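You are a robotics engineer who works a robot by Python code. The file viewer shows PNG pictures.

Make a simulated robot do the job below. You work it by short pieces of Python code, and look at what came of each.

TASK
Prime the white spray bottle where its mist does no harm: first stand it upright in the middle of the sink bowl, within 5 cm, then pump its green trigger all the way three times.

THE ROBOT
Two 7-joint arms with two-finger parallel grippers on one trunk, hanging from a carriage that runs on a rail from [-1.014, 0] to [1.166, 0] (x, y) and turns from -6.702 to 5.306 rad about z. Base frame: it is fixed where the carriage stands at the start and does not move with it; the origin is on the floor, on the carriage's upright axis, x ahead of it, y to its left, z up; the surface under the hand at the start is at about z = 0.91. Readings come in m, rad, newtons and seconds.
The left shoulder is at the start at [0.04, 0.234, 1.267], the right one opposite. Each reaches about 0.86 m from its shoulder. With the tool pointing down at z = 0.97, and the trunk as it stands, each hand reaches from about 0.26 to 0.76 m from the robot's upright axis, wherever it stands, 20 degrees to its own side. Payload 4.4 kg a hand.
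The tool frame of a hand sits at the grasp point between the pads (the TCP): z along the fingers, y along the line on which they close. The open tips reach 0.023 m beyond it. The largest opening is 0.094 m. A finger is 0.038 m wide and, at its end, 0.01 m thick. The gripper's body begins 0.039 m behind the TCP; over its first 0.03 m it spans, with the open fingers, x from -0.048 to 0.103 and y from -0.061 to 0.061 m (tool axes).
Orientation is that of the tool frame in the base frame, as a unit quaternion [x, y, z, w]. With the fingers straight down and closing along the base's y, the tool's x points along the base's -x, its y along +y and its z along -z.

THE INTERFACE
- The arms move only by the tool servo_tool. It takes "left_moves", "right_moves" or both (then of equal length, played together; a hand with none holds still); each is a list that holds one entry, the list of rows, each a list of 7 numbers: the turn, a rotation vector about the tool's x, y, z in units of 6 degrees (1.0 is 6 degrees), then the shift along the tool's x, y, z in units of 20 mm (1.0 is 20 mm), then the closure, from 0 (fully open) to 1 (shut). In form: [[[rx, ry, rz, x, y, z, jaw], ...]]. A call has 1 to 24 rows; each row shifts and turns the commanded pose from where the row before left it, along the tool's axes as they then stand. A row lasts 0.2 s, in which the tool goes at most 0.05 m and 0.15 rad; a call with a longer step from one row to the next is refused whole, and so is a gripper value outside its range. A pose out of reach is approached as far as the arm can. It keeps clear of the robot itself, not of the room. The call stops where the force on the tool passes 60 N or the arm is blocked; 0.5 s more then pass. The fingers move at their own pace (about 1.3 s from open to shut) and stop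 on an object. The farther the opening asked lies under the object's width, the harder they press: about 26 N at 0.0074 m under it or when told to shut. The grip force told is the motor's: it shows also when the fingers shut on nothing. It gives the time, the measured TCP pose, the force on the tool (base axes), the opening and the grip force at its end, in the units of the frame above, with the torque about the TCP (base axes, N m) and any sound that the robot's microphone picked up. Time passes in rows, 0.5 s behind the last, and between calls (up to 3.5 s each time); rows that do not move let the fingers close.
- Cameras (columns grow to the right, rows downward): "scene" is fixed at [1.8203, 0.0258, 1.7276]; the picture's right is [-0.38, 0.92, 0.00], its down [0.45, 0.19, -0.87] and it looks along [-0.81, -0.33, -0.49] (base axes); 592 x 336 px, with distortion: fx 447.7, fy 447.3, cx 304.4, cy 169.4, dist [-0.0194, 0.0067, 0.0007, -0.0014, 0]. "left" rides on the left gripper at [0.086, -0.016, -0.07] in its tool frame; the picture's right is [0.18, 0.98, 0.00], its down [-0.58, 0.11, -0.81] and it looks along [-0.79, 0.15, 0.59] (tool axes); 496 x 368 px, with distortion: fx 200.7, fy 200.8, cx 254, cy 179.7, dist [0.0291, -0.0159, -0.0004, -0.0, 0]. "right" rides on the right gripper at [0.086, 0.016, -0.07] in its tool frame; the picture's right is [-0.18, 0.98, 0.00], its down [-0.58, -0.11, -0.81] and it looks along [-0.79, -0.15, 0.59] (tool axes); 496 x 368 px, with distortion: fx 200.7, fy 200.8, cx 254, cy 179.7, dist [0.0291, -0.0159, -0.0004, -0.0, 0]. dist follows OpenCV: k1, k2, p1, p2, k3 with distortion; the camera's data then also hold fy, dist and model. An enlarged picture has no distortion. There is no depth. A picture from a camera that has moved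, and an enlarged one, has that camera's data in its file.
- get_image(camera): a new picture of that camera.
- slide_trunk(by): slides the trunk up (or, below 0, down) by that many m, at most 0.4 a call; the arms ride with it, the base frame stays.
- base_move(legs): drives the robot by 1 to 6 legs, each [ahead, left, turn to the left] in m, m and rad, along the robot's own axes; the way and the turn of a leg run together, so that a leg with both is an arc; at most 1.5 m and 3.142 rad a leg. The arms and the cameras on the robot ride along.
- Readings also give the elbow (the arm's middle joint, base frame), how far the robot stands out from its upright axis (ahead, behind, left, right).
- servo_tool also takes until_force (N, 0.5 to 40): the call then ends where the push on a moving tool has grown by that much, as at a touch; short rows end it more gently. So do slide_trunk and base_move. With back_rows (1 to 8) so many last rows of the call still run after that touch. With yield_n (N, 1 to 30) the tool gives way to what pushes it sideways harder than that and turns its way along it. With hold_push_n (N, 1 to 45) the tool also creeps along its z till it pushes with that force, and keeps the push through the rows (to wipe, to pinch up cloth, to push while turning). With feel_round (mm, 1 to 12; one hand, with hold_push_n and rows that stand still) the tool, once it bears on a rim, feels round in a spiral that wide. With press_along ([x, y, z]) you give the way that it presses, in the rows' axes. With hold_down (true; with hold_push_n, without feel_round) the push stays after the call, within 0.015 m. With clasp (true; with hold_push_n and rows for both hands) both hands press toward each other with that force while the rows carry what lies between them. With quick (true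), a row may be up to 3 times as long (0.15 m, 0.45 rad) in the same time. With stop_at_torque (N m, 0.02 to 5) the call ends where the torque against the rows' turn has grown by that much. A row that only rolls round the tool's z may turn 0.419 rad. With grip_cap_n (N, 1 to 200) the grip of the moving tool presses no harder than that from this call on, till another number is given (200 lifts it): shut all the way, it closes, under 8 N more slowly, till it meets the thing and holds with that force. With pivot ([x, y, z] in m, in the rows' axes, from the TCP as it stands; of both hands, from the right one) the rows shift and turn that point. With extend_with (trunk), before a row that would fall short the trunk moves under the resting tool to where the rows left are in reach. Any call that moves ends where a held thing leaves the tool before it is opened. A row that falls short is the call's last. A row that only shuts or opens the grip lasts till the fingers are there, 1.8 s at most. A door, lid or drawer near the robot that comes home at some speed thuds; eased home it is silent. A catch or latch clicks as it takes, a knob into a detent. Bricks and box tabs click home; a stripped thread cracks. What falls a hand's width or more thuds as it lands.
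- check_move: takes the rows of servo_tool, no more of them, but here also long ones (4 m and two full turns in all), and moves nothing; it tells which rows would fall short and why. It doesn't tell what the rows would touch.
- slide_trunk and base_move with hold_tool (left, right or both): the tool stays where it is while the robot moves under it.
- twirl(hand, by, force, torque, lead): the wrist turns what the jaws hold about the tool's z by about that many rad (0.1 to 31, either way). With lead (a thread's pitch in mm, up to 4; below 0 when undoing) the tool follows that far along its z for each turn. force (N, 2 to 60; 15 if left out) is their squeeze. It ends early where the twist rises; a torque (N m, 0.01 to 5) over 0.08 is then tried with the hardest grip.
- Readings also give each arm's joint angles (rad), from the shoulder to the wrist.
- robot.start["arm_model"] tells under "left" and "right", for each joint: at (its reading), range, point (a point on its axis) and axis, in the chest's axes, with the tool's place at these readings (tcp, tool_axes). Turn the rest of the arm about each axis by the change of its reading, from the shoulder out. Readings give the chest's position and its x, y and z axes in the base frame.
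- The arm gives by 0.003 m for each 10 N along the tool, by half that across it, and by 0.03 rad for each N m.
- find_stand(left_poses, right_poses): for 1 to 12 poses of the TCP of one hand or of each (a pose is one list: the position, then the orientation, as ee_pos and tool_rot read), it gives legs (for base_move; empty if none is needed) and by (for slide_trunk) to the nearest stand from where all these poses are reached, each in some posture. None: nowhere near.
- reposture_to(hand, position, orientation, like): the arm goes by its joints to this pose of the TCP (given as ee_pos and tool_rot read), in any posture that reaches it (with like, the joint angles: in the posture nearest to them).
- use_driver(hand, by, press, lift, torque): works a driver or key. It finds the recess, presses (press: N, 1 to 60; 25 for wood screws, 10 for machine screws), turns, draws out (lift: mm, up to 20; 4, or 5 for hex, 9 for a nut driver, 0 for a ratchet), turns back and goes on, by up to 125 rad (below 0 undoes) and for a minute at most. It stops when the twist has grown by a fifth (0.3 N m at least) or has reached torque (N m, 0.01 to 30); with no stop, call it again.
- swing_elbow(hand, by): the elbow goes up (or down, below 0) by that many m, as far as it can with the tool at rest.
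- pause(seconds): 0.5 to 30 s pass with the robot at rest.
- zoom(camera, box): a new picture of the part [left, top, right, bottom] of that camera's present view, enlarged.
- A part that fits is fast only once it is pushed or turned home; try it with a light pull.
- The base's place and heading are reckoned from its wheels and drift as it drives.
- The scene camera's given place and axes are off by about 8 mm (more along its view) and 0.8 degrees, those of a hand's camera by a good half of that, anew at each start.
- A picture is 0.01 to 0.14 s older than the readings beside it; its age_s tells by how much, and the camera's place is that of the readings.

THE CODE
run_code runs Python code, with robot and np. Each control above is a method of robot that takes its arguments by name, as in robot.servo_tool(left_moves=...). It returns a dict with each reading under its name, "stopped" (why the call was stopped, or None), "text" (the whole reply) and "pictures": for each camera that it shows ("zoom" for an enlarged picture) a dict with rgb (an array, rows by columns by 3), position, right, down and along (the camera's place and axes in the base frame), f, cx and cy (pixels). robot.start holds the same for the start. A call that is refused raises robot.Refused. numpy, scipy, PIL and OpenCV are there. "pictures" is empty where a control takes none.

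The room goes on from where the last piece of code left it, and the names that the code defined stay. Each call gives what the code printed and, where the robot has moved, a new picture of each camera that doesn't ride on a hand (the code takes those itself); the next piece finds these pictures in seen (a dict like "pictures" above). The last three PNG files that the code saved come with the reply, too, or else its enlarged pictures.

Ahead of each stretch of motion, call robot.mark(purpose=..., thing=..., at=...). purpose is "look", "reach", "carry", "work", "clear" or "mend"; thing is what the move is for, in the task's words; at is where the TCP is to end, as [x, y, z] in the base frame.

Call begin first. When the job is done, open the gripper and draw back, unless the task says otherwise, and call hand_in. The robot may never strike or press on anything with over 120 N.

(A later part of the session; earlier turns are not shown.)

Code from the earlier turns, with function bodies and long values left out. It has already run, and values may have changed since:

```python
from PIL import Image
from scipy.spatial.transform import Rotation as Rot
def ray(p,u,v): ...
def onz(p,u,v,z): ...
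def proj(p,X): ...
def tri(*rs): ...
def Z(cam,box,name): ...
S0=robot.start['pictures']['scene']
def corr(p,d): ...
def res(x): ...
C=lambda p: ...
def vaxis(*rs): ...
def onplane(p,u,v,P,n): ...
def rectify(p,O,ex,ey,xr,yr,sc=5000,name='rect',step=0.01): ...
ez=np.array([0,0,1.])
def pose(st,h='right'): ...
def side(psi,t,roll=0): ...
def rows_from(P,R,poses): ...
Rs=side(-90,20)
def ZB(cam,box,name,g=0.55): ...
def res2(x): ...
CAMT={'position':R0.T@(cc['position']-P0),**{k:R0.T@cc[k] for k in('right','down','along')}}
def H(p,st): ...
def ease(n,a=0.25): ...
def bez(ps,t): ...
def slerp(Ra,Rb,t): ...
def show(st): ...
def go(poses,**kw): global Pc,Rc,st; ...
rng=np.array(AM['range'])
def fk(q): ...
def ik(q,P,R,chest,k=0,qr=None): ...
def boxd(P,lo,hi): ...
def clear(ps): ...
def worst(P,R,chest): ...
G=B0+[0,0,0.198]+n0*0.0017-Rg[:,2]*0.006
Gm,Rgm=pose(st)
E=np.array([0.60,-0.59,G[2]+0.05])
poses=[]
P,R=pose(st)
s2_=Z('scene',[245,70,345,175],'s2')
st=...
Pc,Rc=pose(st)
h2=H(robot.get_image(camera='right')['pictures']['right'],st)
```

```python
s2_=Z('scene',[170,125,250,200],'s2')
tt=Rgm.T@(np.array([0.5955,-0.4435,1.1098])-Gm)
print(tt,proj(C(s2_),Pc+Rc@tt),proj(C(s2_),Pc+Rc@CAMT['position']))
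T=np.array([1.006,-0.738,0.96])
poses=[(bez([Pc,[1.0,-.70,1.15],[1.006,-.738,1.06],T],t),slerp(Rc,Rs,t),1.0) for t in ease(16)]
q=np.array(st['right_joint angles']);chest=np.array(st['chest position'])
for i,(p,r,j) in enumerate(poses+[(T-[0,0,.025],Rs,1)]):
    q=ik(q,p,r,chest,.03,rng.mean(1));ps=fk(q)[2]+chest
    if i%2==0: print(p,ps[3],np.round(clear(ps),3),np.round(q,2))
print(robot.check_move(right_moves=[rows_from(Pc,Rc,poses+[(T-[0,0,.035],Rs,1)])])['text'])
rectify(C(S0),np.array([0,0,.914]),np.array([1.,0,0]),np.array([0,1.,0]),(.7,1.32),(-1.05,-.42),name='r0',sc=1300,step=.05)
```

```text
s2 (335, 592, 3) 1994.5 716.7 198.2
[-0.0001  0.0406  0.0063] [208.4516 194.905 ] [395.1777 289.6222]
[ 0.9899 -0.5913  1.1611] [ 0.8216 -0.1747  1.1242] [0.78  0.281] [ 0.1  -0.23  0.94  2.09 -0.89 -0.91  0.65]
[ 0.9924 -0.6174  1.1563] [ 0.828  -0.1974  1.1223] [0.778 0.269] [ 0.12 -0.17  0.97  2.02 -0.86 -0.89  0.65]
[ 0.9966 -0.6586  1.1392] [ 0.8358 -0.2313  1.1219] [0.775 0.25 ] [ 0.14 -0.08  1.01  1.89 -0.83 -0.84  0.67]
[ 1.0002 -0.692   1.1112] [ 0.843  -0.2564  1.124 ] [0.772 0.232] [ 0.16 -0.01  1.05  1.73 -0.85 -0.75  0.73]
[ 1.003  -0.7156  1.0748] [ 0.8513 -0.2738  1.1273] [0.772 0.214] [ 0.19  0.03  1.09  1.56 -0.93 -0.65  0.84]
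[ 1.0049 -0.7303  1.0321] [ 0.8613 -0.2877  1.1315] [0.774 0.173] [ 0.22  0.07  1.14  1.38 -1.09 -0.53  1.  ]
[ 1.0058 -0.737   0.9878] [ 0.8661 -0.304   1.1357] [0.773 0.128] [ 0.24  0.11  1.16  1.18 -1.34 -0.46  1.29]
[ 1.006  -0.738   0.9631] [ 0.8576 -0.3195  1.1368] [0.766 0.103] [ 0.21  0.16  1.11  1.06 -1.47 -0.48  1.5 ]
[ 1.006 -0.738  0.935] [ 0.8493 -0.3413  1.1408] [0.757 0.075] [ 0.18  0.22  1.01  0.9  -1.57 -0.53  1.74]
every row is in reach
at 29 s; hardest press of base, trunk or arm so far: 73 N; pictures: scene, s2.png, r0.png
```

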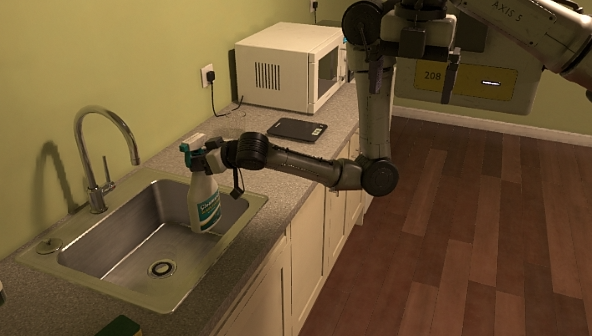

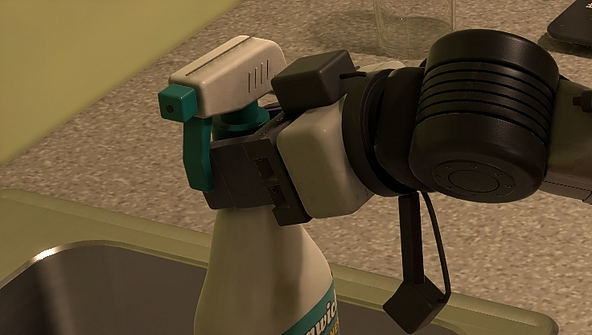

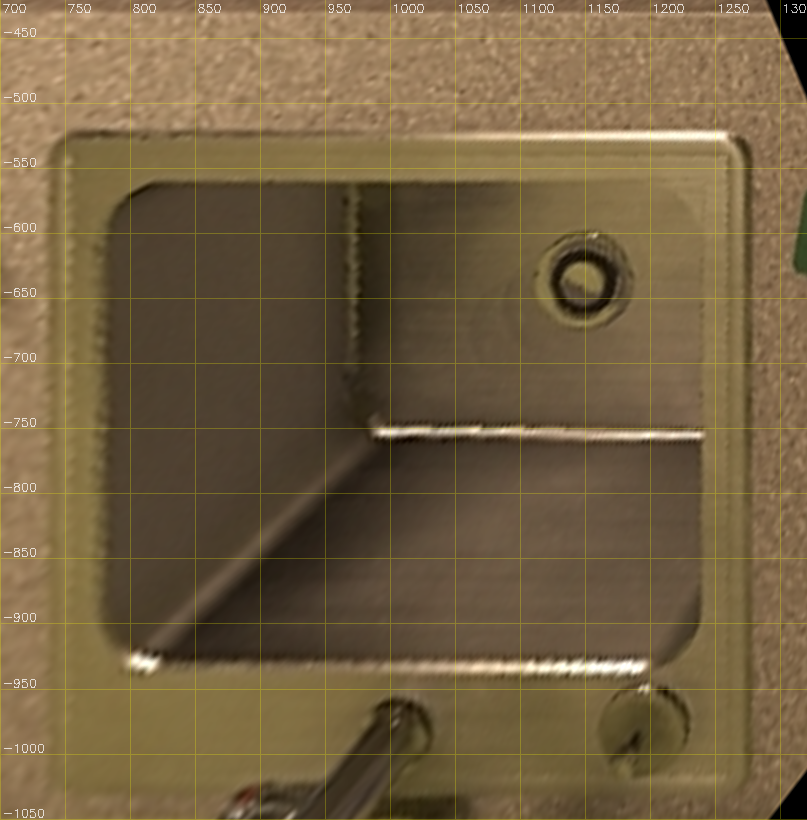

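```python
robot.mark(purpose='carry',thing='white spray bottle',at=[1.006,-0.738,0.94])
go(poses)
if not st['stopped'] and st['right_force'][2]<-6:
    go([(T-[0,0,.003*i],Rs,1.0) for i in range(1,13)],until_force=5)
h2=H(ZB('right',[150,20,370,220],'h2',.7),st)
s1=Z('scene',[90,150,290,300],'s1')
```

```text
t: 33.6
right_ee_pos: [1.0048, -0.7382, 0.9599]
right_tool_rot: [0.579, 0.581, -0.404, 0.405]
right_force: [-0.1, 0.3, -7.7]
right_torque: [0.04, 0.01, 0.02]
right_finger_gap: 0.0326
right_grip_force: 25.6
right_joint angles: [0.195, 0.166, 1.091, 1.052, -1.449, -0.482, 1.506]
right_elbow: [0.8536, -0.322, 1.1361]
right joints allow a turn about the tool's z of: [1.396, -5.236]
trunk travel left (down, up): [-0.628, 0.142]
robot x, y, heading: [0.7264, 0.0022, 0.006]
stands out: [0.5, 0.094, 0.307, 0.768]
chest position: [0.7273, 0.0007, 1.4914]
chest axes: [[1.0, 0.0033, -0.0003], [-0.0033, 1.0, 0.0006], [0.0003, -0.0006, 1.0]]
hardest press of base, trunk or arm so far: 73 N
stops so far: 1
aim [ 1.006 -0.738  0.96 ]
t: 35.8
right_ee_pos: [1.0037, -0.7388, 0.943]
right_tool_rot: [0.579, 0.581, -0.404, 0.405]
right_force: [0.1, -0.4, -7.8]
right_torque: [-0.08, 0.03, 0.03]
right_finger_gap: 0.0326
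right_grip_force: 26.4
right_joint angles: [0.185, 0.199, 1.047, 0.963, -1.529, -0.501, 1.648]
right_elbow: [0.8511, -0.3339, 1.1365]
right joints allow a turn about the tool's z of: [1.222, -4.712]
trunk travel left (down, up): [-0.628, 0.142]
robot x, y, heading: [0.7264, 0.0022, 0.006]
stands out: [0.5, 0.094, 0.307, 0.768]
chest position: [0.7274, 0.0006, 1.4914]
chest axes: [[1.0, 0.0033, -0.0002], [-0.0033, 1.0, 0.0005], [0.0002, -0.0005, 1.0]]
hardest press of base, trunk or arm so far: 73 N
stops so far: 1
stopped in row 8 (right hand): the force on the tool changed by as much as was asked; the commanded pose now lies on the row's line, as far along as the tool got
aim [ 1.0037 -0.7388  0.943 ]
s1 (335, 592, 3) 994.5 550.6 43.3
at 36 s; hardest press of base, trunk or arm so far: 73 N; pictures: scene, h2.png, s1.png
```

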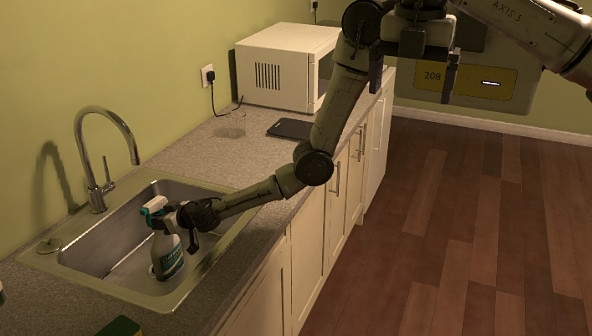

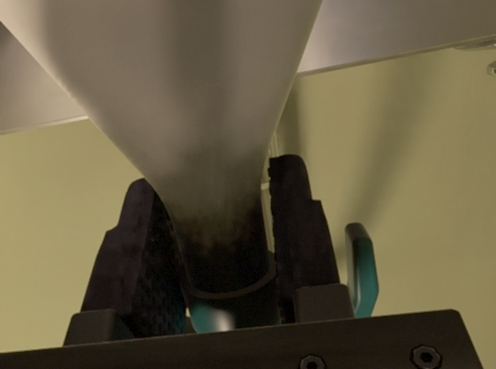

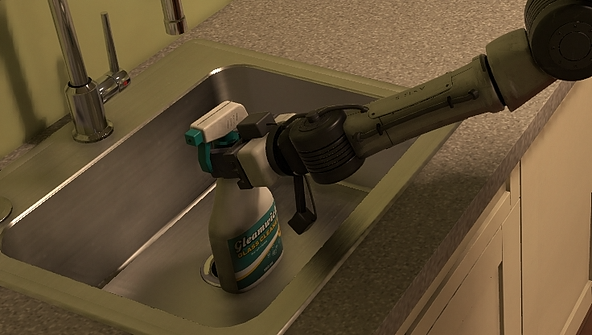

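```python
Pt=Pc-[0,0,.0025]
go([(Pt,Rc,1.0)])
s1=Z('scene',[135,235,205,290],'s1')
```

```text
t: 36.3
right_ee_pos: [1.005, -0.7389, 0.9429]
right_tool_rot: [0.577, 0.582, -0.405, 0.405]
right_force: [-0.1, 2.0, 1.7]
right_torque: [0.08, 0.1, -0.04]
right_finger_gap: 0.0326
right_grip_force: 25.9
right_joint angles: [0.187, 0.201, 1.045, 0.956, -1.534, -0.504, 1.653]
right_elbow: [0.8507, -0.3368, 1.1391]
right joints allow a turn about the tool's z of: [1.222, -4.712]
trunk travel left (down, up): [-0.628, 0.142]
robot x, y, heading: [0.7264, 0.0022, 0.006]
stands out: [0.5, 0.094, 0.306, 0.768]
chest position: [0.7276, 0.0003, 1.4916]
chest axes: [[1.0, 0.0034, 0.0], [-0.0034, 1.0, 0.0002], [0.0, -0.0002, 1.0]]
hardest press of base, trunk or arm so far: 73 N
stops so far: 1
aim [ 1.0037 -0.7388  0.9405]
s1 (335, 592, 3) 2707.8 1109.6 -397.0
at 36 s; hardest press of base, trunk or arm so far: 73 N; pictures: scene, s1.png
```

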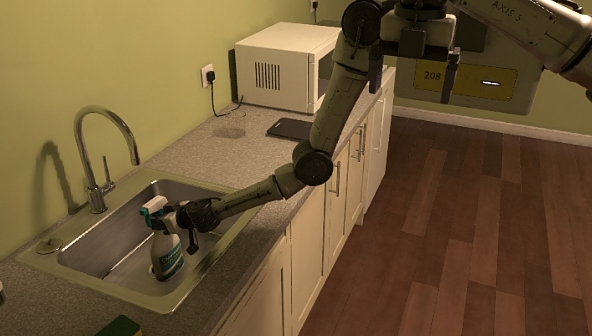

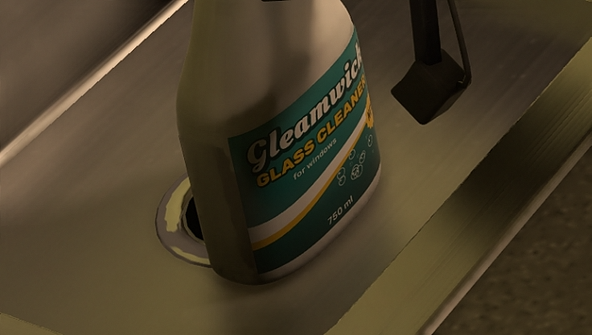

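```python
Pset=Pc.copy()
Pt=Pc+[0,0,.002]
robot.mark(purpose='clear',thing='white spray bottle',at=[float(v) for v in Pt-Rs[:,2]*0.035])
go([(Pc,Rc,0.55)])
h2=H(ZB('right',[150,20,370,220],'h2',.6),st)
s1=Z('scene',[120,185,220,290],'s1')
B1=np.array([1.005,-0.7445,0.743]);n1=np.array([1.,0,0])
def bright(p,g=.55): q=dict(p);q['rgb']=(255*(p['rgb']/255.)**g).astype(np.uint8);return q
rectify(bright(h2),B1,n1,ez,(-.07,.09),(.14,.27),name='r0')
```

```text
t: 38.5
right_ee_pos: [1.0048, -0.7395, 0.9421]
right_tool_rot: [0.578, 0.581, -0.405, 0.406]
right_force: [-0.2, 0.2, -0.2]
right_mean force: [-0.43, 0.65, -2.6]
right_torque: [-0.03, -0.05, 0.02]
right_finger_gap: 0.0424
right_grip_force: 0.1
right_joint angles: [0.183, 0.199, 1.042, 0.96, -1.534, -0.506, 1.66]
right_elbow: [0.8511, -0.3342, 1.1396]
right joints allow a turn about the tool's z of: [1.222, -4.712]
trunk travel left (down, up): [-0.628, 0.142]
robot x, y, heading: [0.7264, 0.0022, 0.006]
stands out: [0.5, 0.094, 0.306, 0.768]
chest position: [0.7275, 0.0003, 1.4915]
chest axes: [[1.0, 0.0033, -0.0001], [-0.0033, 1.0, 0.0001], [0.0001, -0.0001, 1.0]]
hardest press of base, trunk or arm so far: 73 N
stops so far: 1
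aim [ 1.0037 -0.7388  0.9405]
s1 (335, 592, 3) 1421.8 723.3 -49.6
at 39 s; hardest press of base, trunk or arm so far: 73 N; pictures: scene, h2.png, s1.png, r0.png
```

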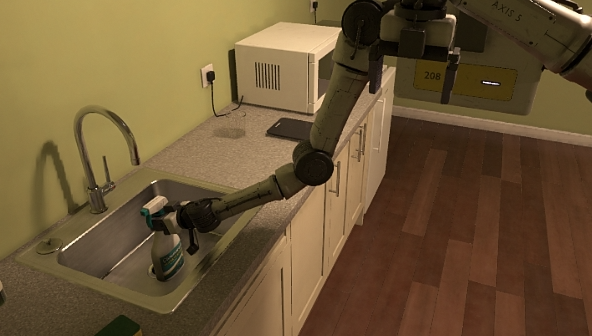

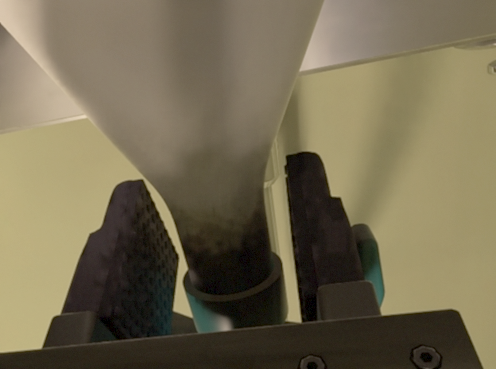

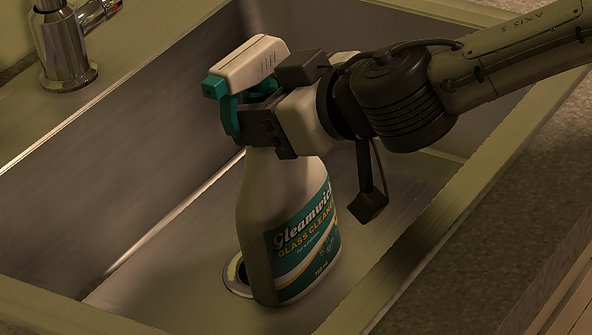

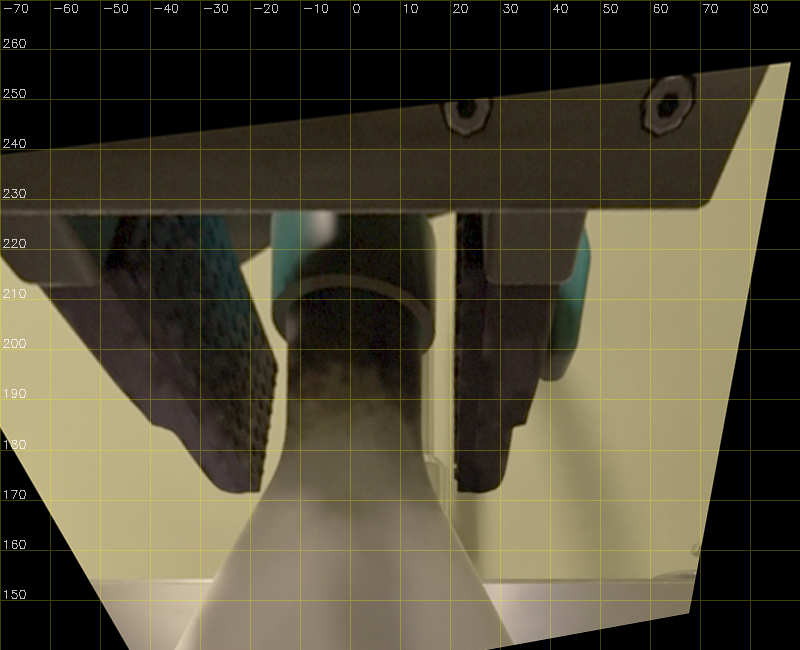

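```python
B1=np.array([1.0057,-0.7452,0.743])
off=np.array([-0.001,0.0005,-0.001])   # aim minus reading
def pump_pose(g,rho,back=0.0,extra=0.0):
    r=np.radians(rho);yh=np.array([np.cos(r),0,-np.sin(r)]);uh=np.array([np.sin(r),0,np.cos(r)])
    A=B1+[-0.0165,0,0.215]
    return A+yh*(g/2+extra)-uh*0.0182+[0,0.005+back,0]+off,Rot.from_rotvec([0,r,0]).as_matrix()@Rs
J=lambda g:float(1-g/0.0942)
Pa=Pc.copy();Ra=Rc.copy();Pb=Pa+[0,0.035,0]
Pp,Rp=pump_pose(0.062,7,back=0.0365)
print(Pb,Pp)
poses=[(Pa+(Pb-Pa)*t,Ra,0.55) for t in ease(4)]+[(Pb+(Pp-Pb)*t,slerp(Ra,Rp,t),J(.074)) for t in ease(3)]
robot.mark(purpose='reach',thing='green trigger',at=[float(v) for v in pump_pose(0.062,7)[0]])
go(poses)
h2=H(ZB('right',[130,20,390,220],'h2',.6),st)
s1=Z('scene',[130,185,200,245],'s1')
rectify(bright(h2),B1,n1,ez,(-.07,.09),(.16,.29),name='r0')
```

```text
[ 1.0037 -0.7038  0.9405] [ 1.0168 -0.7032  0.9352]
t: 40.2
right_ee_pos: [1.0162, -0.704, 0.9339]
right_tool_rot: [0.553, 0.602, -0.442, 0.371]
right_force: [-0.7, -0.2, 0.0]
right_torque: [0.04, -0.01, -0.03]
right_finger_gap: 0.0736
right_grip_force: 0.1
right_joint angles: [0.192, 0.134, 1.005, 0.993, -1.587, -0.606, 1.588]
right_elbow: [0.8544, -0.311, 1.1326]
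right joints allow a turn about the tool's z of: [1.396, -5.061]
trunk travel left (down, up): [-0.628, 0.142]
robot x, y, heading: [0.7264, 0.0022, 0.006]
stands out: [0.5, 0.094, 0.306, 0.733]
chest position: [0.7277, 0.0002, 1.4915]
chest axes: [[1.0, 0.0033, 0.0001], [-0.0033, 1.0, -0.0001], [-0.0001, 0.0001, 1.0]]
hardest press of base, trunk or arm so far: 73 N
stops so far: 1
aim [ 1.0168 -0.7032  0.9352]
s1 (335, 592, 3) 2489.0 1071.6 -86.8
at 40 s; hardest press of base, trunk or arm so far: 73 N; pictures: scene, h2.png, s1.png, r0.png
```

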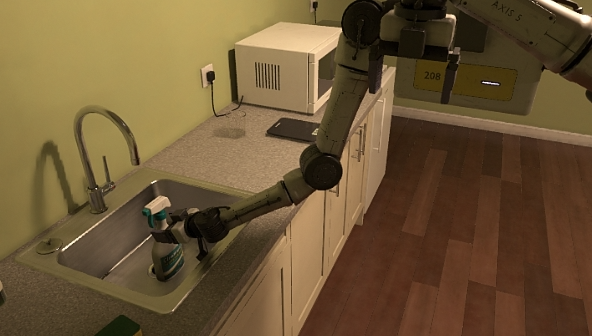

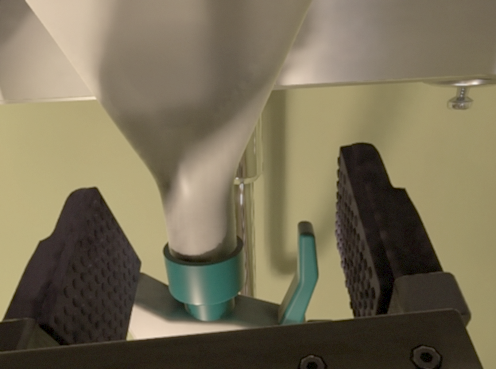

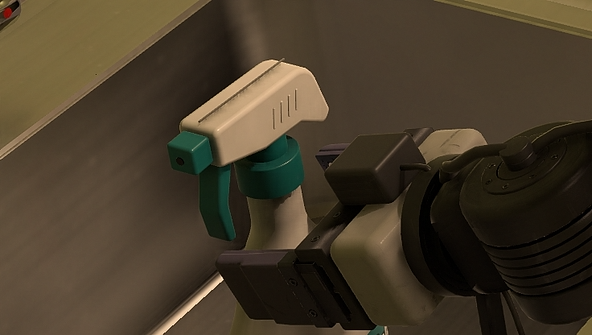

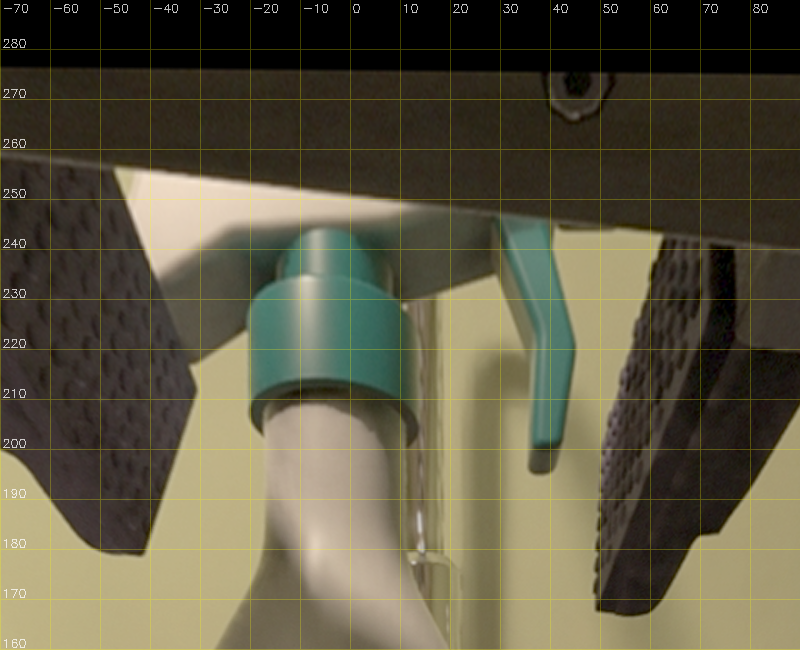

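```python
h3=H(ZB('right',[130,20,390,220],'h3',.6),st)
s3=Z('scene',[130,185,200,245],'s3')
print(np.abs(h3['rgb'].astype(float)-h2['rgb']).mean())
print(vaxis(ray(C(s3),269.5,172),ray(h3,204,268)), tri(ray(C(s3),224,238),ray(h3,306,228)))
rectify(bright(h3),B1,n1,ez,(-.07,.09),(.13,.27),name='r0')
```

```text
s3 (335, 592, 3) 2489.0 1071.6 -86.8
3.775036789346388
(array([ 1.0019, -0.7464]), array([0., 0.])) (array([ 1.0448, -0.7433,  0.94  ]), [np.float64(0.0004807977048994407), np.float64(0.0004807977048997426)])
at 40 s; hardest press of base, trunk or arm so far: 73 N; pictures: h3.png, s3.png, r0.png
```

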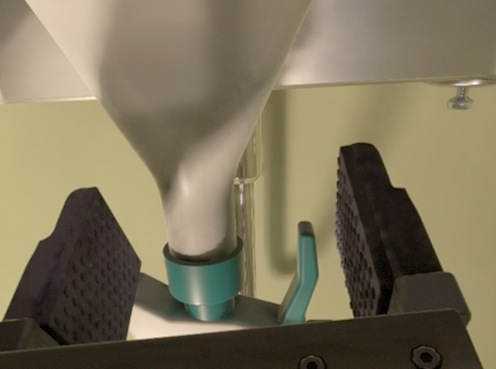

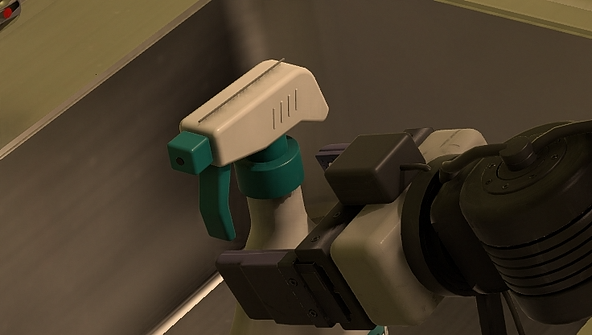

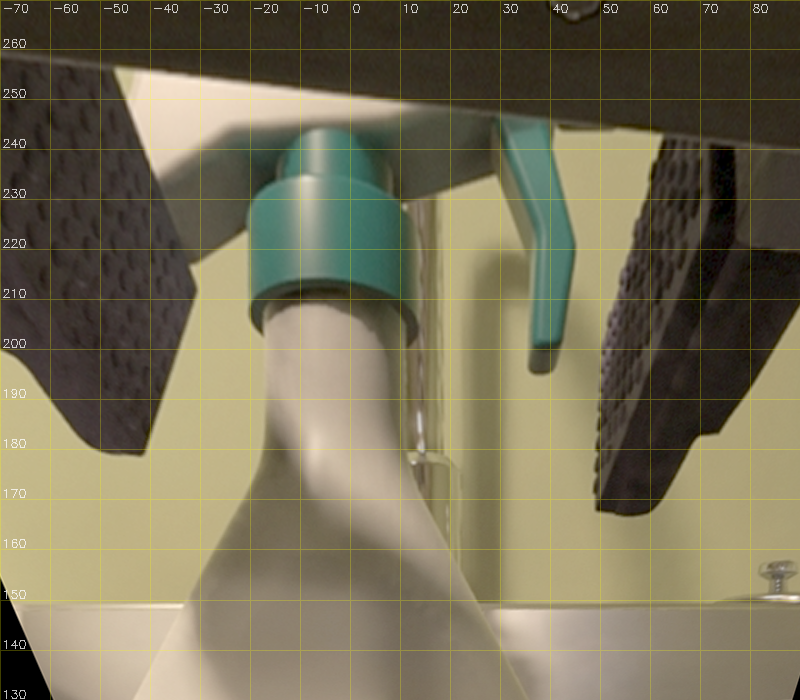

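```python
B1=np.array([1.0021,-0.745,0.743]);off=np.array([0.0003,0.0006,0.0005])
rho=lambda g:7+(0.063-g)/0.016*4
Pa=Pc.copy();Pi,Ri=pump_pose(0.063,7)
robot.mark(purpose='reach',thing='green trigger',at=[float(v) for v in Pi])
go([(bez([Pa,Pi+[0,.025,0],Pi],t),Ri,J(.074)) for t in ease(5)]+[(Pi,Ri,J(.065))])
ha=H(ZB('right',[130,20,390,220],'ha',.6),st)
if not st['stopped'] and st['right_grip_force']<3:
    robot.mark(purpose='work',thing='green trigger',at=[float(v) for v in pump_pose(.047,rho(.047))[0]])
    go([(*pump_pose(g,rho(g)),J(c)) for g,c in[(.0625,.059),(.060,.055),(.0565,.051),(.053,.047),(.050,.047)]])
hb=H(ZB('right',[130,20,390,220],'hb',.6),st)
s3=Z('scene',[130,185,200,245],'s3')
```

```text
t: 42.1
right_ee_pos: [1.0157, -0.7385, 0.9373]
right_tool_rot: [0.554, 0.6, -0.441, 0.372]
right_force: [0.9, -0.3, -1.8]
right_torque: [-0.04, -0.05, -0.02]
right_finger_gap: 0.0649
right_grip_force: 0.1
right_joint angles: [0.211, 0.237, 0.988, 0.864, -1.593, -0.592, 1.651]
right_elbow: [0.8599, -0.3488, 1.1455]
right joints allow a turn about the tool's z of: [1.222, -4.712]
trunk travel left (down, up): [-0.628, 0.142]
robot x, y, heading: [0.7264, 0.0022, 0.006]
stands out: [0.5, 0.094, 0.306, 0.768]
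chest position: [0.7276, 0.0003, 1.4915]
chest axes: [[1.0, 0.0033, 0.0], [-0.0033, 1.0, 0.0001], [0.0, -0.0001, 1.0]]
hardest press of base, trunk or arm so far: 73 N
stops so far: 1
aim [ 1.0149 -0.7394  0.9366]
t: 43.4
right_ee_pos: [1.0084, -0.7373, 0.9356]
right_tool_rot: [0.542, 0.611, -0.455, 0.355]
right_force: [1.1, 0.8, 0.1]
right_torque: [0.0, -0.1, 0.05]
right_finger_gap: 0.0502
right_grip_force: 11.6
right_joint angles: [0.206, 0.232, 0.998, 0.874, -1.585, -0.6, 1.587]
right_elbow: [0.8572, -0.344, 1.1423]
right joints allow a turn about the tool's z of: [1.396, -5.061]
trunk travel left (down, up): [-0.628, 0.142]
robot x, y, heading: [0.7264, 0.0022, 0.006]
stands out: [0.5, 0.094, 0.306, 0.768]
chest position: [0.7277, 0.0004, 1.4915]
chest axes: [[1.0, 0.0034, 0.0002], [-0.0034, 1.0, 0.0002], [-0.0002, -0.0002, 1.0]]
heard: click
hardest press of base, trunk or arm so far: 73 N
stops so far: 1
aim [ 1.0073 -0.7394  0.9361]
s3 (335, 592, 3) 2489.0 1071.6 -86.8
at 43 s; hardest press of base, trunk or arm so far: 73 N; pictures: scene, ha.png, hb.png, s3.png
```

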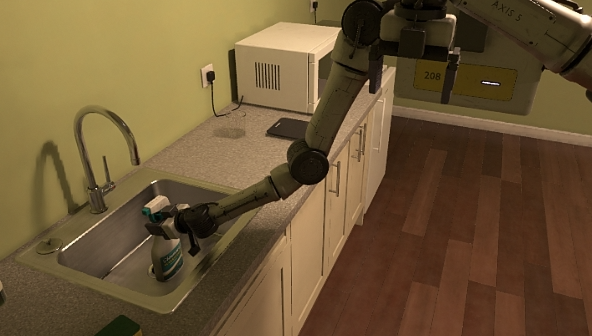

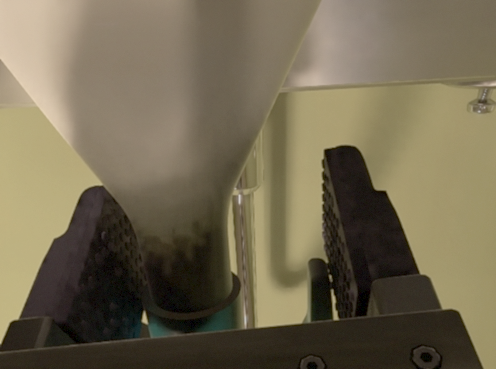

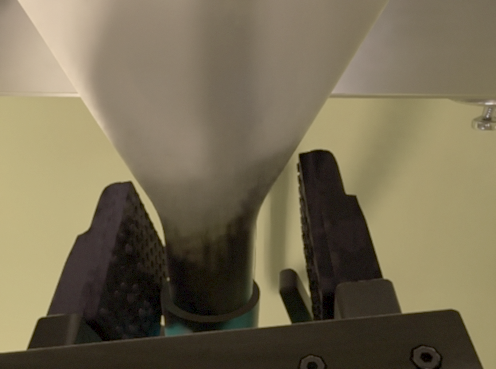

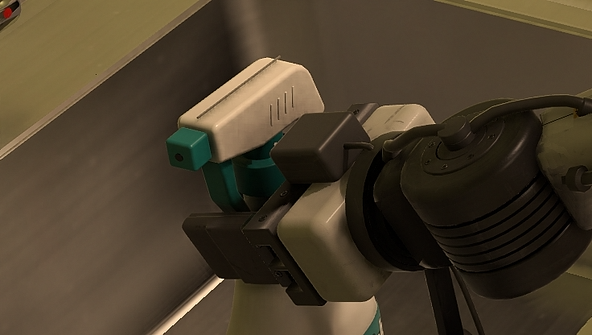

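```python
go([(*pump_pose(.049,rho(.049)),J(.041)),(*pump_pose(.049,rho(.049)),J(.041))])
hc=H(ZB('right',[130,20,390,220],'hc',.6),st)
s3=Z('scene',[130,185,200,245],'s3')
```

```text
t: 44.1
right_ee_pos: [1.0058, -0.7392, 0.936]
right_tool_rot: [0.541, 0.611, -0.457, 0.353]
right_force: [2.0, 0.8, 0.9]
right_torque: [0.03, -0.11, -0.02]
right_finger_gap: 0.0491
right_grip_force: 24.5
right_joint angles: [0.204, 0.234, 0.997, 0.873, -1.587, -0.602, 1.587]
right_elbow: [0.8572, -0.344, 1.1423]
right joints allow a turn about the tool's z of: [1.396, -5.061]
trunk travel left (down, up): [-0.628, 0.142]
robot x, y, heading: [0.7264, 0.0022, 0.006]
stands out: [0.5, 0.094, 0.306, 0.768]
chest position: [0.727, -0.0001, 1.4914]
chest axes: [[1.0, 0.0034, 0.0002], [-0.0034, 1.0, 0.0], [-0.0002, 0.0, 1.0]]
hardest press of base, trunk or arm so far: 73 N
stops so far: 1
aim [ 1.0067 -0.7394  0.9361]
s3 (335, 592, 3) 2489.0 1071.6 -86.8
at 44 s; hardest press of base, trunk or arm so far: 73 N; pictures: scene, hc.png, s3.png
```

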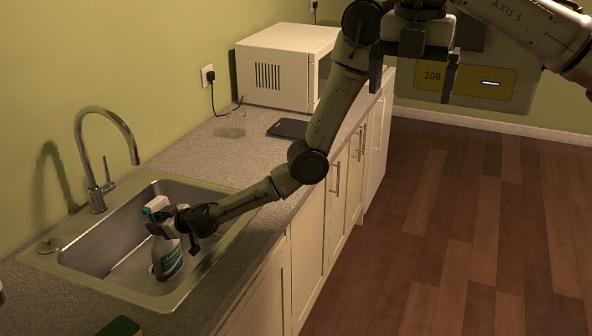

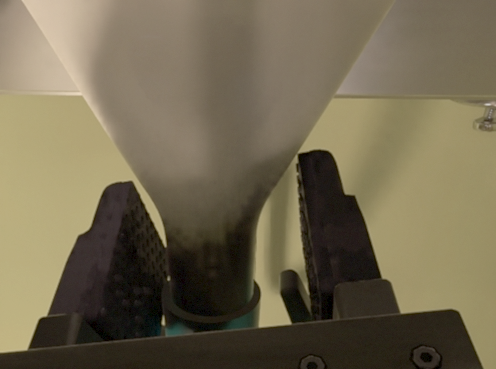

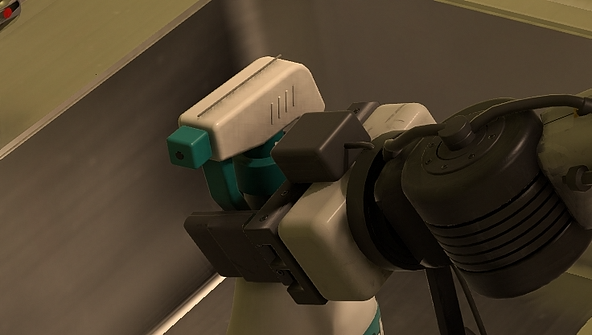

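```python
def brief(): print('>>',st['stopped'],st['right_finger_gap'],st['right_grip_force'],st['right_force'])
release=[(*pump_pose(g,rho(g)),J(c)) for g,c in[(.050,.050),(.0525,.055),(.057,.060),(.061,.064),(.063,.068),(.063,.068)]]
squeeze=[(*pump_pose(g,rho(g)),J(c)) for g,c in[(.063,.063),(.0625,.059),(.060,.055),(.0565,.051),(.053,.047),(.050,.043),(.050,.043)]]
robot.mark(purpose='work',thing='green trigger',at=[float(v) for v in squeeze[-1][0]])
go(release)
ha=H(ZB('right',[130,20,390,220],'ha',.6),st)
if not st['stopped'] and st['right_grip_force']<2:
    go(squeeze)
hb=H(ZB('right',[130,20,390,220],'hb',.6),st)
s3=Z('scene',[130,185,200,245],'s3')
```

```text
t: 45.3
right_ee_pos: [1.0151, -0.7399, 0.9375]
right_tool_rot: [0.553, 0.6, -0.442, 0.372]
right_force: [-1.0, 0.6, -1.7]
right_torque: [-0.01, -0.06, -0.02]
right_finger_gap: 0.0681
right_grip_force: 0.2
right_joint angles: [0.211, 0.241, 0.983, 0.862, -1.588, -0.597, 1.648]
right_elbow: [0.8616, -0.3505, 1.1457]
right joints allow a turn about the tool's z of: [1.222, -4.712]
trunk travel left (down, up): [-0.628, 0.142]
robot x, y, heading: [0.7263, 0.0022, 0.006]
stands out: [0.5, 0.094, 0.306, 0.769]
chest position: [0.7266, -0.0, 1.4914]
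chest axes: [[1.0, 0.0032, -0.0002], [-0.0032, 1.0, 0.0002], [0.0002, -0.0002, 1.0]]
hardest press of base, trunk or arm so far: 73 N
stops so far: 1
aim [ 1.0149 -0.7394  0.9366]
t: 47.7
right_ee_pos: [1.0086, -0.7391, 0.9376]
right_tool_rot: [0.543, 0.609, -0.455, 0.356]
right_force: [1.2, 0.2, -0.4]
right_torque: [0.07, -0.09, 0.0]
right_finger_gap: 0.0498
right_grip_force: 24.3
right_joint angles: [0.204, 0.236, 0.99, 0.871, -1.583, -0.606, 1.595]
right_elbow: [0.8578, -0.3479, 1.1447]
right joints allow a turn about the tool's z of: [1.396, -5.061]
trunk travel left (down, up): [-0.628, 0.142]
robot x, y, heading: [0.7264, 0.0022, 0.006]
stands out: [0.5, 0.094, 0.306, 0.768]
chest position: [0.7269, 0.0001, 1.4914]
chest axes: [[1.0, 0.0034, 0.0001], [-0.0034, 1.0, 0.0003], [-0.0001, -0.0003, 1.0]]
heard: click
hardest press of base, trunk or arm so far: 73 N
stops so far: 1
aim [ 1.0073 -0.7394  0.9361]
s3 (335, 592, 3) 2489.0 1071.6 -86.8
at 48 s; hardest press of base, trunk or arm so far: 73 N; pictures: scene, ha.png, hb.png, s3.png
```

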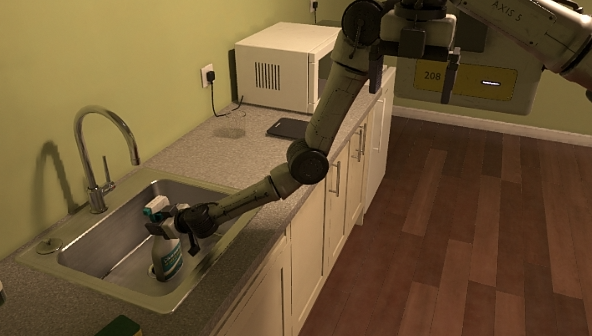

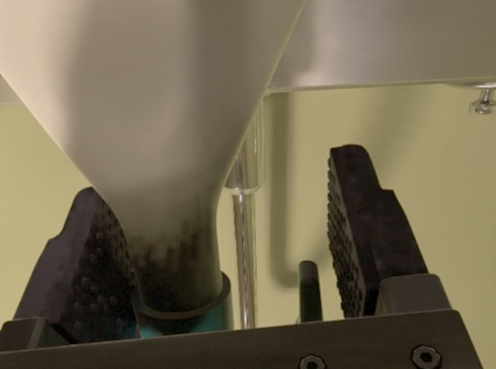

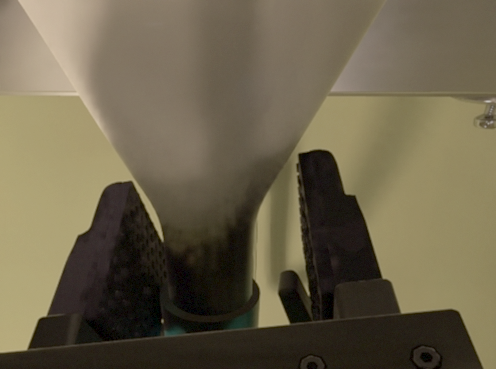

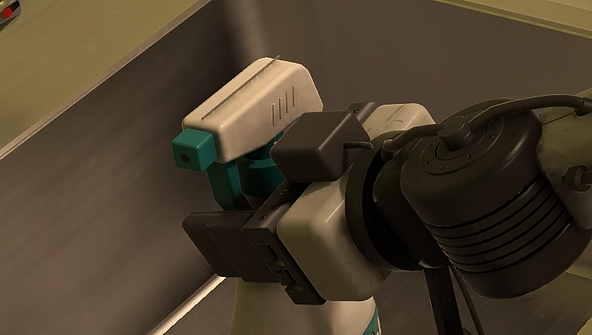

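```python
robot.mark(purpose='work',thing='green trigger',at=[float(v) for v in squeeze[-1][0]])
go(release)
ha=H(ZB('right',[130,20,390,220],'ha',.6),st)
if not st['stopped'] and st['right_grip_force']<2:
    go(squeeze)
hb=H(ZB('right',[130,20,390,220],'hb',.6),st)
s3=Z('scene',[130,185,200,245],'s3')
```

```text
t: 49.5
right_ee_pos: [1.0145, -0.7389, 0.9372]
right_tool_rot: [0.554, 0.601, -0.442, 0.37]
right_force: [0.0, 0.0, -0.3]
right_torque: [-0.01, -0.04, -0.02]
right_finger_gap: 0.0683
right_grip_force: 0.0
right_joint angles: [0.209, 0.239, 0.984, 0.867, -1.574, -0.595, 1.632]
right_elbow: [0.8608, -0.3474, 1.1437]
right joints allow a turn about the tool's z of: [1.222, -4.712]
trunk travel left (down, up): [-0.628, 0.142]
robot x, y, heading: [0.7264, 0.0022, 0.006]
stands out: [0.5, 0.094, 0.306, 0.769]
chest position: [0.7267, -0.0001, 1.4914]
chest axes: [[1.0, 0.0033, 0.0], [-0.0033, 1.0, 0.0], [0.0, 0.0, 1.0]]
hardest press of base, trunk or arm so far: 73 N
stops so far: 1
aim [ 1.0149 -0.7394  0.9366]
t: 52.3
right_ee_pos: [1.0063, -0.7386, 0.9348]
right_tool_rot: [0.541, 0.611, -0.457, 0.354]
right_force: [0.0, -0.7, -0.5]
right_torque: [0.06, -0.03, -0.01]
right_finger_gap: 0.0491
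right_grip_force: 24.8
right_joint angles: [0.211, 0.232, 1.012, 0.866, -1.611, -0.595, 1.593]
right_elbow: [0.8584, -0.3449, 1.1415]
right joints allow a turn about the tool's z of: [1.396, -5.061]
trunk travel left (down, up): [-0.628, 0.142]
robot x, y, heading: [0.7264, 0.0022, 0.006]
stands out: [0.5, 0.094, 0.307, 0.769]
chest position: [0.7266, 0.0003, 1.4914]
chest axes: [[1.0, 0.0033, -0.0002], [-0.0033, 1.0, 0.0006], [0.0002, -0.0006, 1.0]]
heard: click
hardest press of base, trunk or arm so far: 73 N
stops so far: 1
aim [ 1.0073 -0.7394  0.9361]
s3 (335, 592, 3) 2489.0 1071.6 -86.8
at 52 s; hardest press of base, trunk or arm so far: 73 N; pictures: scene, ha.png, hb.png, s3.png
```

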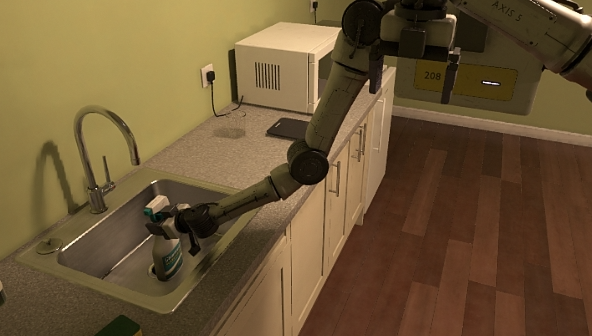

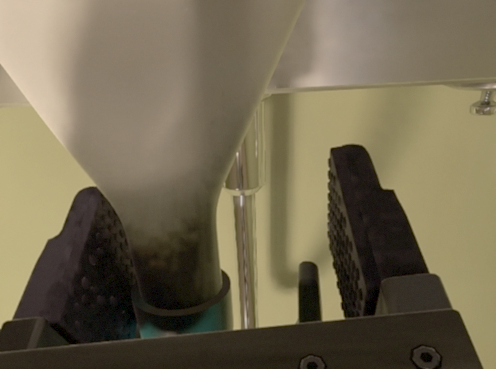

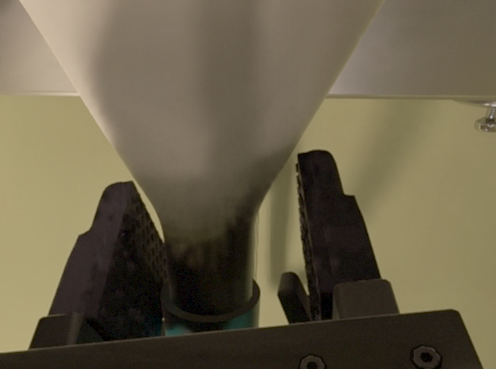

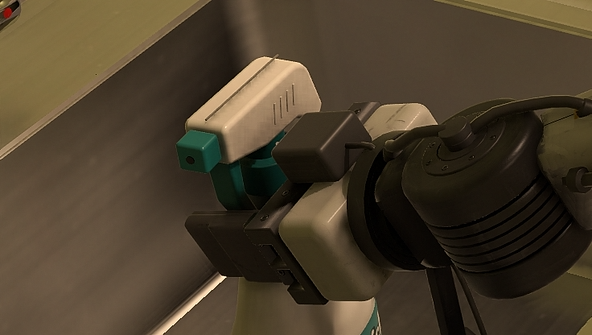

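```python
End=np.array([1.01,-0.60,1.11])
robot.mark(purpose='clear',thing='white spray bottle',at=[float(v) for v in End])
go([(*pump_pose(g,r),J(c)) for g,r,c in[(.050,rho(.05),.050),(.052,9.6,.055),(.055,8.5,.061),(.058,7.5,.068),(.059,7,.078)]])
ha=H(ZB('right',[130,20,390,220],'ha',.6),st)
s3=Z('scene',[130,185,200,245],'s3')
from scipy.interpolate import PchipInterpolator
W=np.array([Pc,[Pc[0],-.718,.941],[Pc[0],-.703,.951],[Pc[0],-.692,.985],[Pc[0],-.668,1.035],End])
sl=np.r_[0,np.cumsum(np.linalg.norm(np.diff(W,axis=0),axis=1))];sp=PchipInterpolator(sl/sl[-1],W)
out=[(sp(t),Rc,J(.078) if t<.42 else 0.0) for t in ease(14,.4)]
for p,r,j in out:
    cam=np.array([p+[0,.122,-.058],p+[0,.103,-.083],p+[0,.113,-.07],p+[0,.13,-.04]])
    print(p,round(boxd(cam,[0,-.562,0],[2,0,.916]).min(),3),j)
print(robot.check_move(right_moves=[rows_from(Pc,Rc,out)])['text'])
```

```text
t: 53.8
right_ee_pos: [1.0137, -0.7399, 0.939]
right_tool_rot: [0.553, 0.601, -0.441, 0.371]
right_force: [1.1, -0.8, -2.2]
right_torque: [0.01, -0.04, -0.02]
right_finger_gap: 0.0781
right_grip_force: 0.0
right_joint angles: [0.216, 0.232, 1.009, 0.871, -1.599, -0.581, 1.632]
right_elbow: [0.8648, -0.3447, 1.1461]
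right joints allow a turn about the tool's z of: [1.222, -4.712]
trunk travel left (down, up): [-0.628, 0.142]
robot x, y, heading: [0.7264, 0.0022, 0.006]
stands out: [0.5, 0.094, 0.306, 0.769]
chest position: [0.7269, -0.0001, 1.4915]
chest axes: [[1.0, 0.0034, 0.0001], [-0.0034, 1.0, 0.0001], [-0.0001, -0.0001, 1.0]]
hardest press of base, trunk or arm so far: 73 N
stops so far: 1
aim [ 1.013  -0.7394  0.9368]
s3 (335, 592, 3) 2489.0 1071.6 -86.8
[ 1.013  -0.7368  0.9369] 0.045 0.1719745222929937
[ 1.013  -0.7293  0.9379] 0.037 0.1719745222929937
[ 1.013  -0.7177  0.9411] 0.026 0.1719745222929937
[ 1.013  -0.7032  0.9507] 0.011 0.1719745222929937
[ 1.013  -0.696   0.9709] 0.012 0.1719745222929937
[ 1.013  -0.6871  0.9971] 0.016 0.1719745222929937
[ 1.013  -0.6753  1.0223] 0.025 0.0
[ 1.0129 -0.6612  1.0453] 0.046 0.0
[ 1.0124 -0.6451  1.0666] 0.068 0.0
[ 1.0117 -0.6302  1.0831] 0.084 0.0
[ 1.011  -0.6175  1.0953] 0.096 0.0
[ 1.0105 -0.608   1.1036] 0.105 0.0
[ 1.0101 -0.602   1.1084] 0.109 0.0
[ 1.01 -0.6   1.11] 0.111 0.0
every row is in reach
at 54 s; hardest press of base, trunk or arm so far: 73 N; pictures: scene, ha.png, s3.png
```

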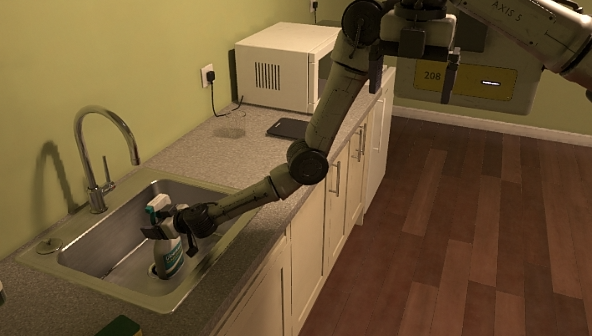

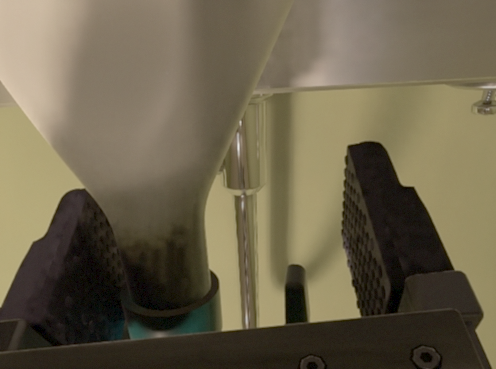

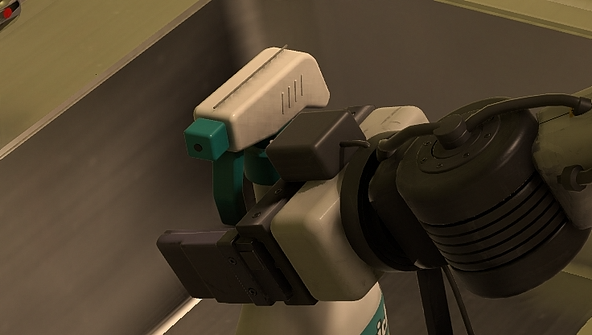

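```python
st=robot.pause(seconds=1.0);print('\n'.join(l for l in st['text'].split('\n') if l.startswith('right')))
ha=H(ZB('right',[110,0,410,230],'ha',.6),st)
s3=Z('scene',[120,190,220,290],'s3')
s4=robot.zoom(camera='scene',box=[135,235,205,290])['pictures']['zoom'];Image.fromarray(bright(s4,.7)['rgb']).save('s4.png')
rectify(bright(ha),B1,n1,ez,(-.08,.08),(.10,.25),name='r0')
```

```text
right_ee_pos: [1.0136, -0.7399, 0.939]
right_tool_rot: [0.553, 0.602, -0.441, 0.37]
right_force: [1.3, 1.2, -1.9]
right_mean force: [1.34, -0.02, -1.55]
right_torque: [0.02, -0.06, 0.0]
right_finger_gap: 0.0781
right_grip_force: 0.1
right_joint angles: [0.216, 0.232, 1.009, 0.871, -1.599, -0.581, 1.632]
right_elbow: [0.8648, -0.3447, 1.1461]
s3 (335, 592, 3) 1493.0 744.7 -68.9
at 55 s; hardest press of base, trunk or arm so far: 73 N; pictures: scene, s3.png, s4.png, r0.png
```

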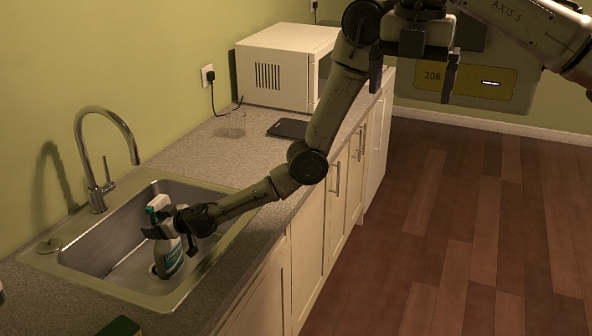

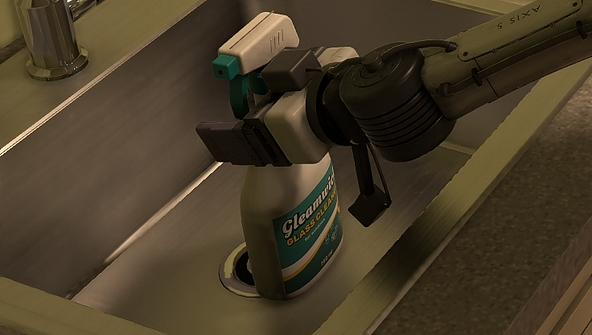

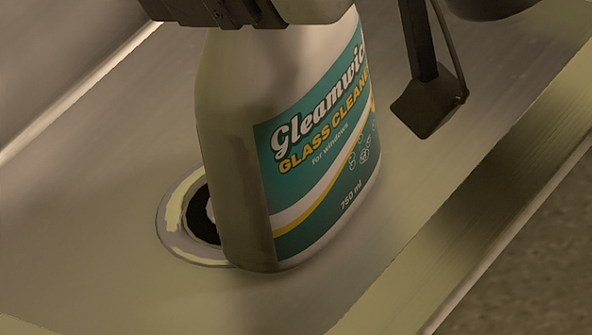

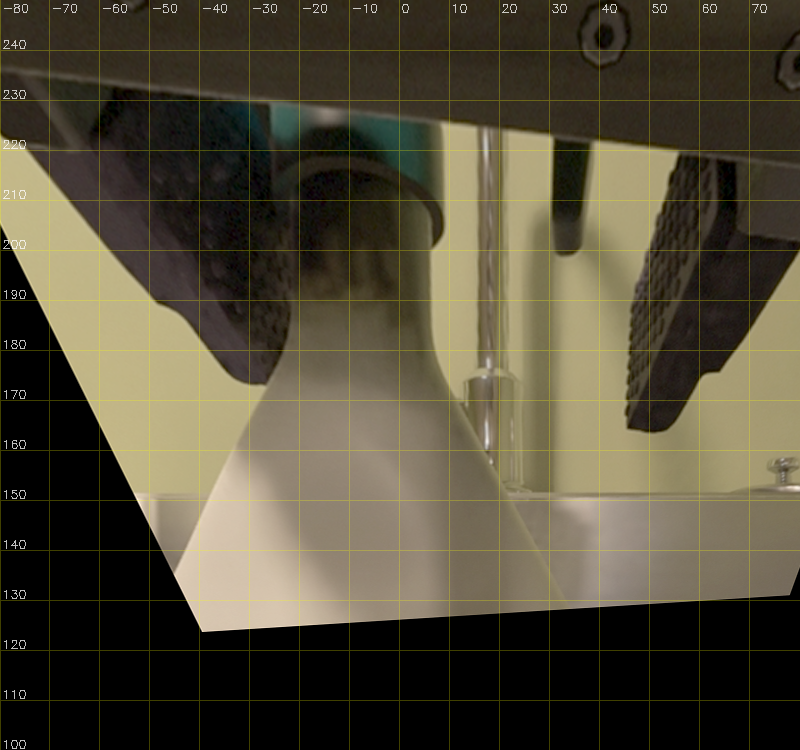

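```python
Pa=Pc.copy();Pb=Pa+[0.004,0.002,-0.005]
robot.mark(purpose='clear',thing='white spray bottle',at=[float(v) for v in End])
go([(bez([Pa,Pa+[.004,0,-.001],Pb],t),Rc,J(.078)) for t in ease(4)])
ha=H(ZB('right',[110,0,410,230],'ha',.6),st)
s3=Z('scene',[130,185,200,245],'s3')
s4=robot.zoom(camera='scene',box=[135,235,205,290])['pictures']['zoom'];Image.fromarray(bright(s4,.7)['rgb']).save('s4.png')
rectify(bright(ha),B1,n1,ez,(-.08,.08),(.10,.25),name='r0')
```

```text
t: 56.6
right_ee_pos: [1.0171, -0.7374, 0.9322]
right_tool_rot: [0.554, 0.602, -0.442, 0.369]
right_force: [-1.1, -0.9, -0.1]
right_torque: [0.02, 0.01, 0.0]
right_finger_gap: 0.0782
right_grip_force: 0.4
right_joint angles: [0.222, 0.241, 0.988, 0.838, -1.62, -0.597, 1.672]
right_elbow: [0.8652, -0.349, 1.1463]
right joints allow a turn about the tool's z of: [1.222, -4.712]
trunk travel left (down, up): [-0.628, 0.142]
robot x, y, heading: [0.7264, 0.0022, 0.006]
stands out: [0.5, 0.094, 0.306, 0.767]
chest position: [0.7266, -0.0002, 1.4915]
chest axes: [[1.0, 0.0032, -0.0001], [-0.0032, 1.0, -0.0001], [0.0001, 0.0001, 1.0]]
hardest press of base, trunk or arm so far: 73 N
stops so far: 1
aim [ 1.017  -0.7374  0.9318]
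s3 (335, 592, 3) 2489.0 1071.6 -86.8
at 57 s; hardest press of base, trunk or arm so far: 73 N; pictures: scene, s3.png, s4.png, r0.png
```

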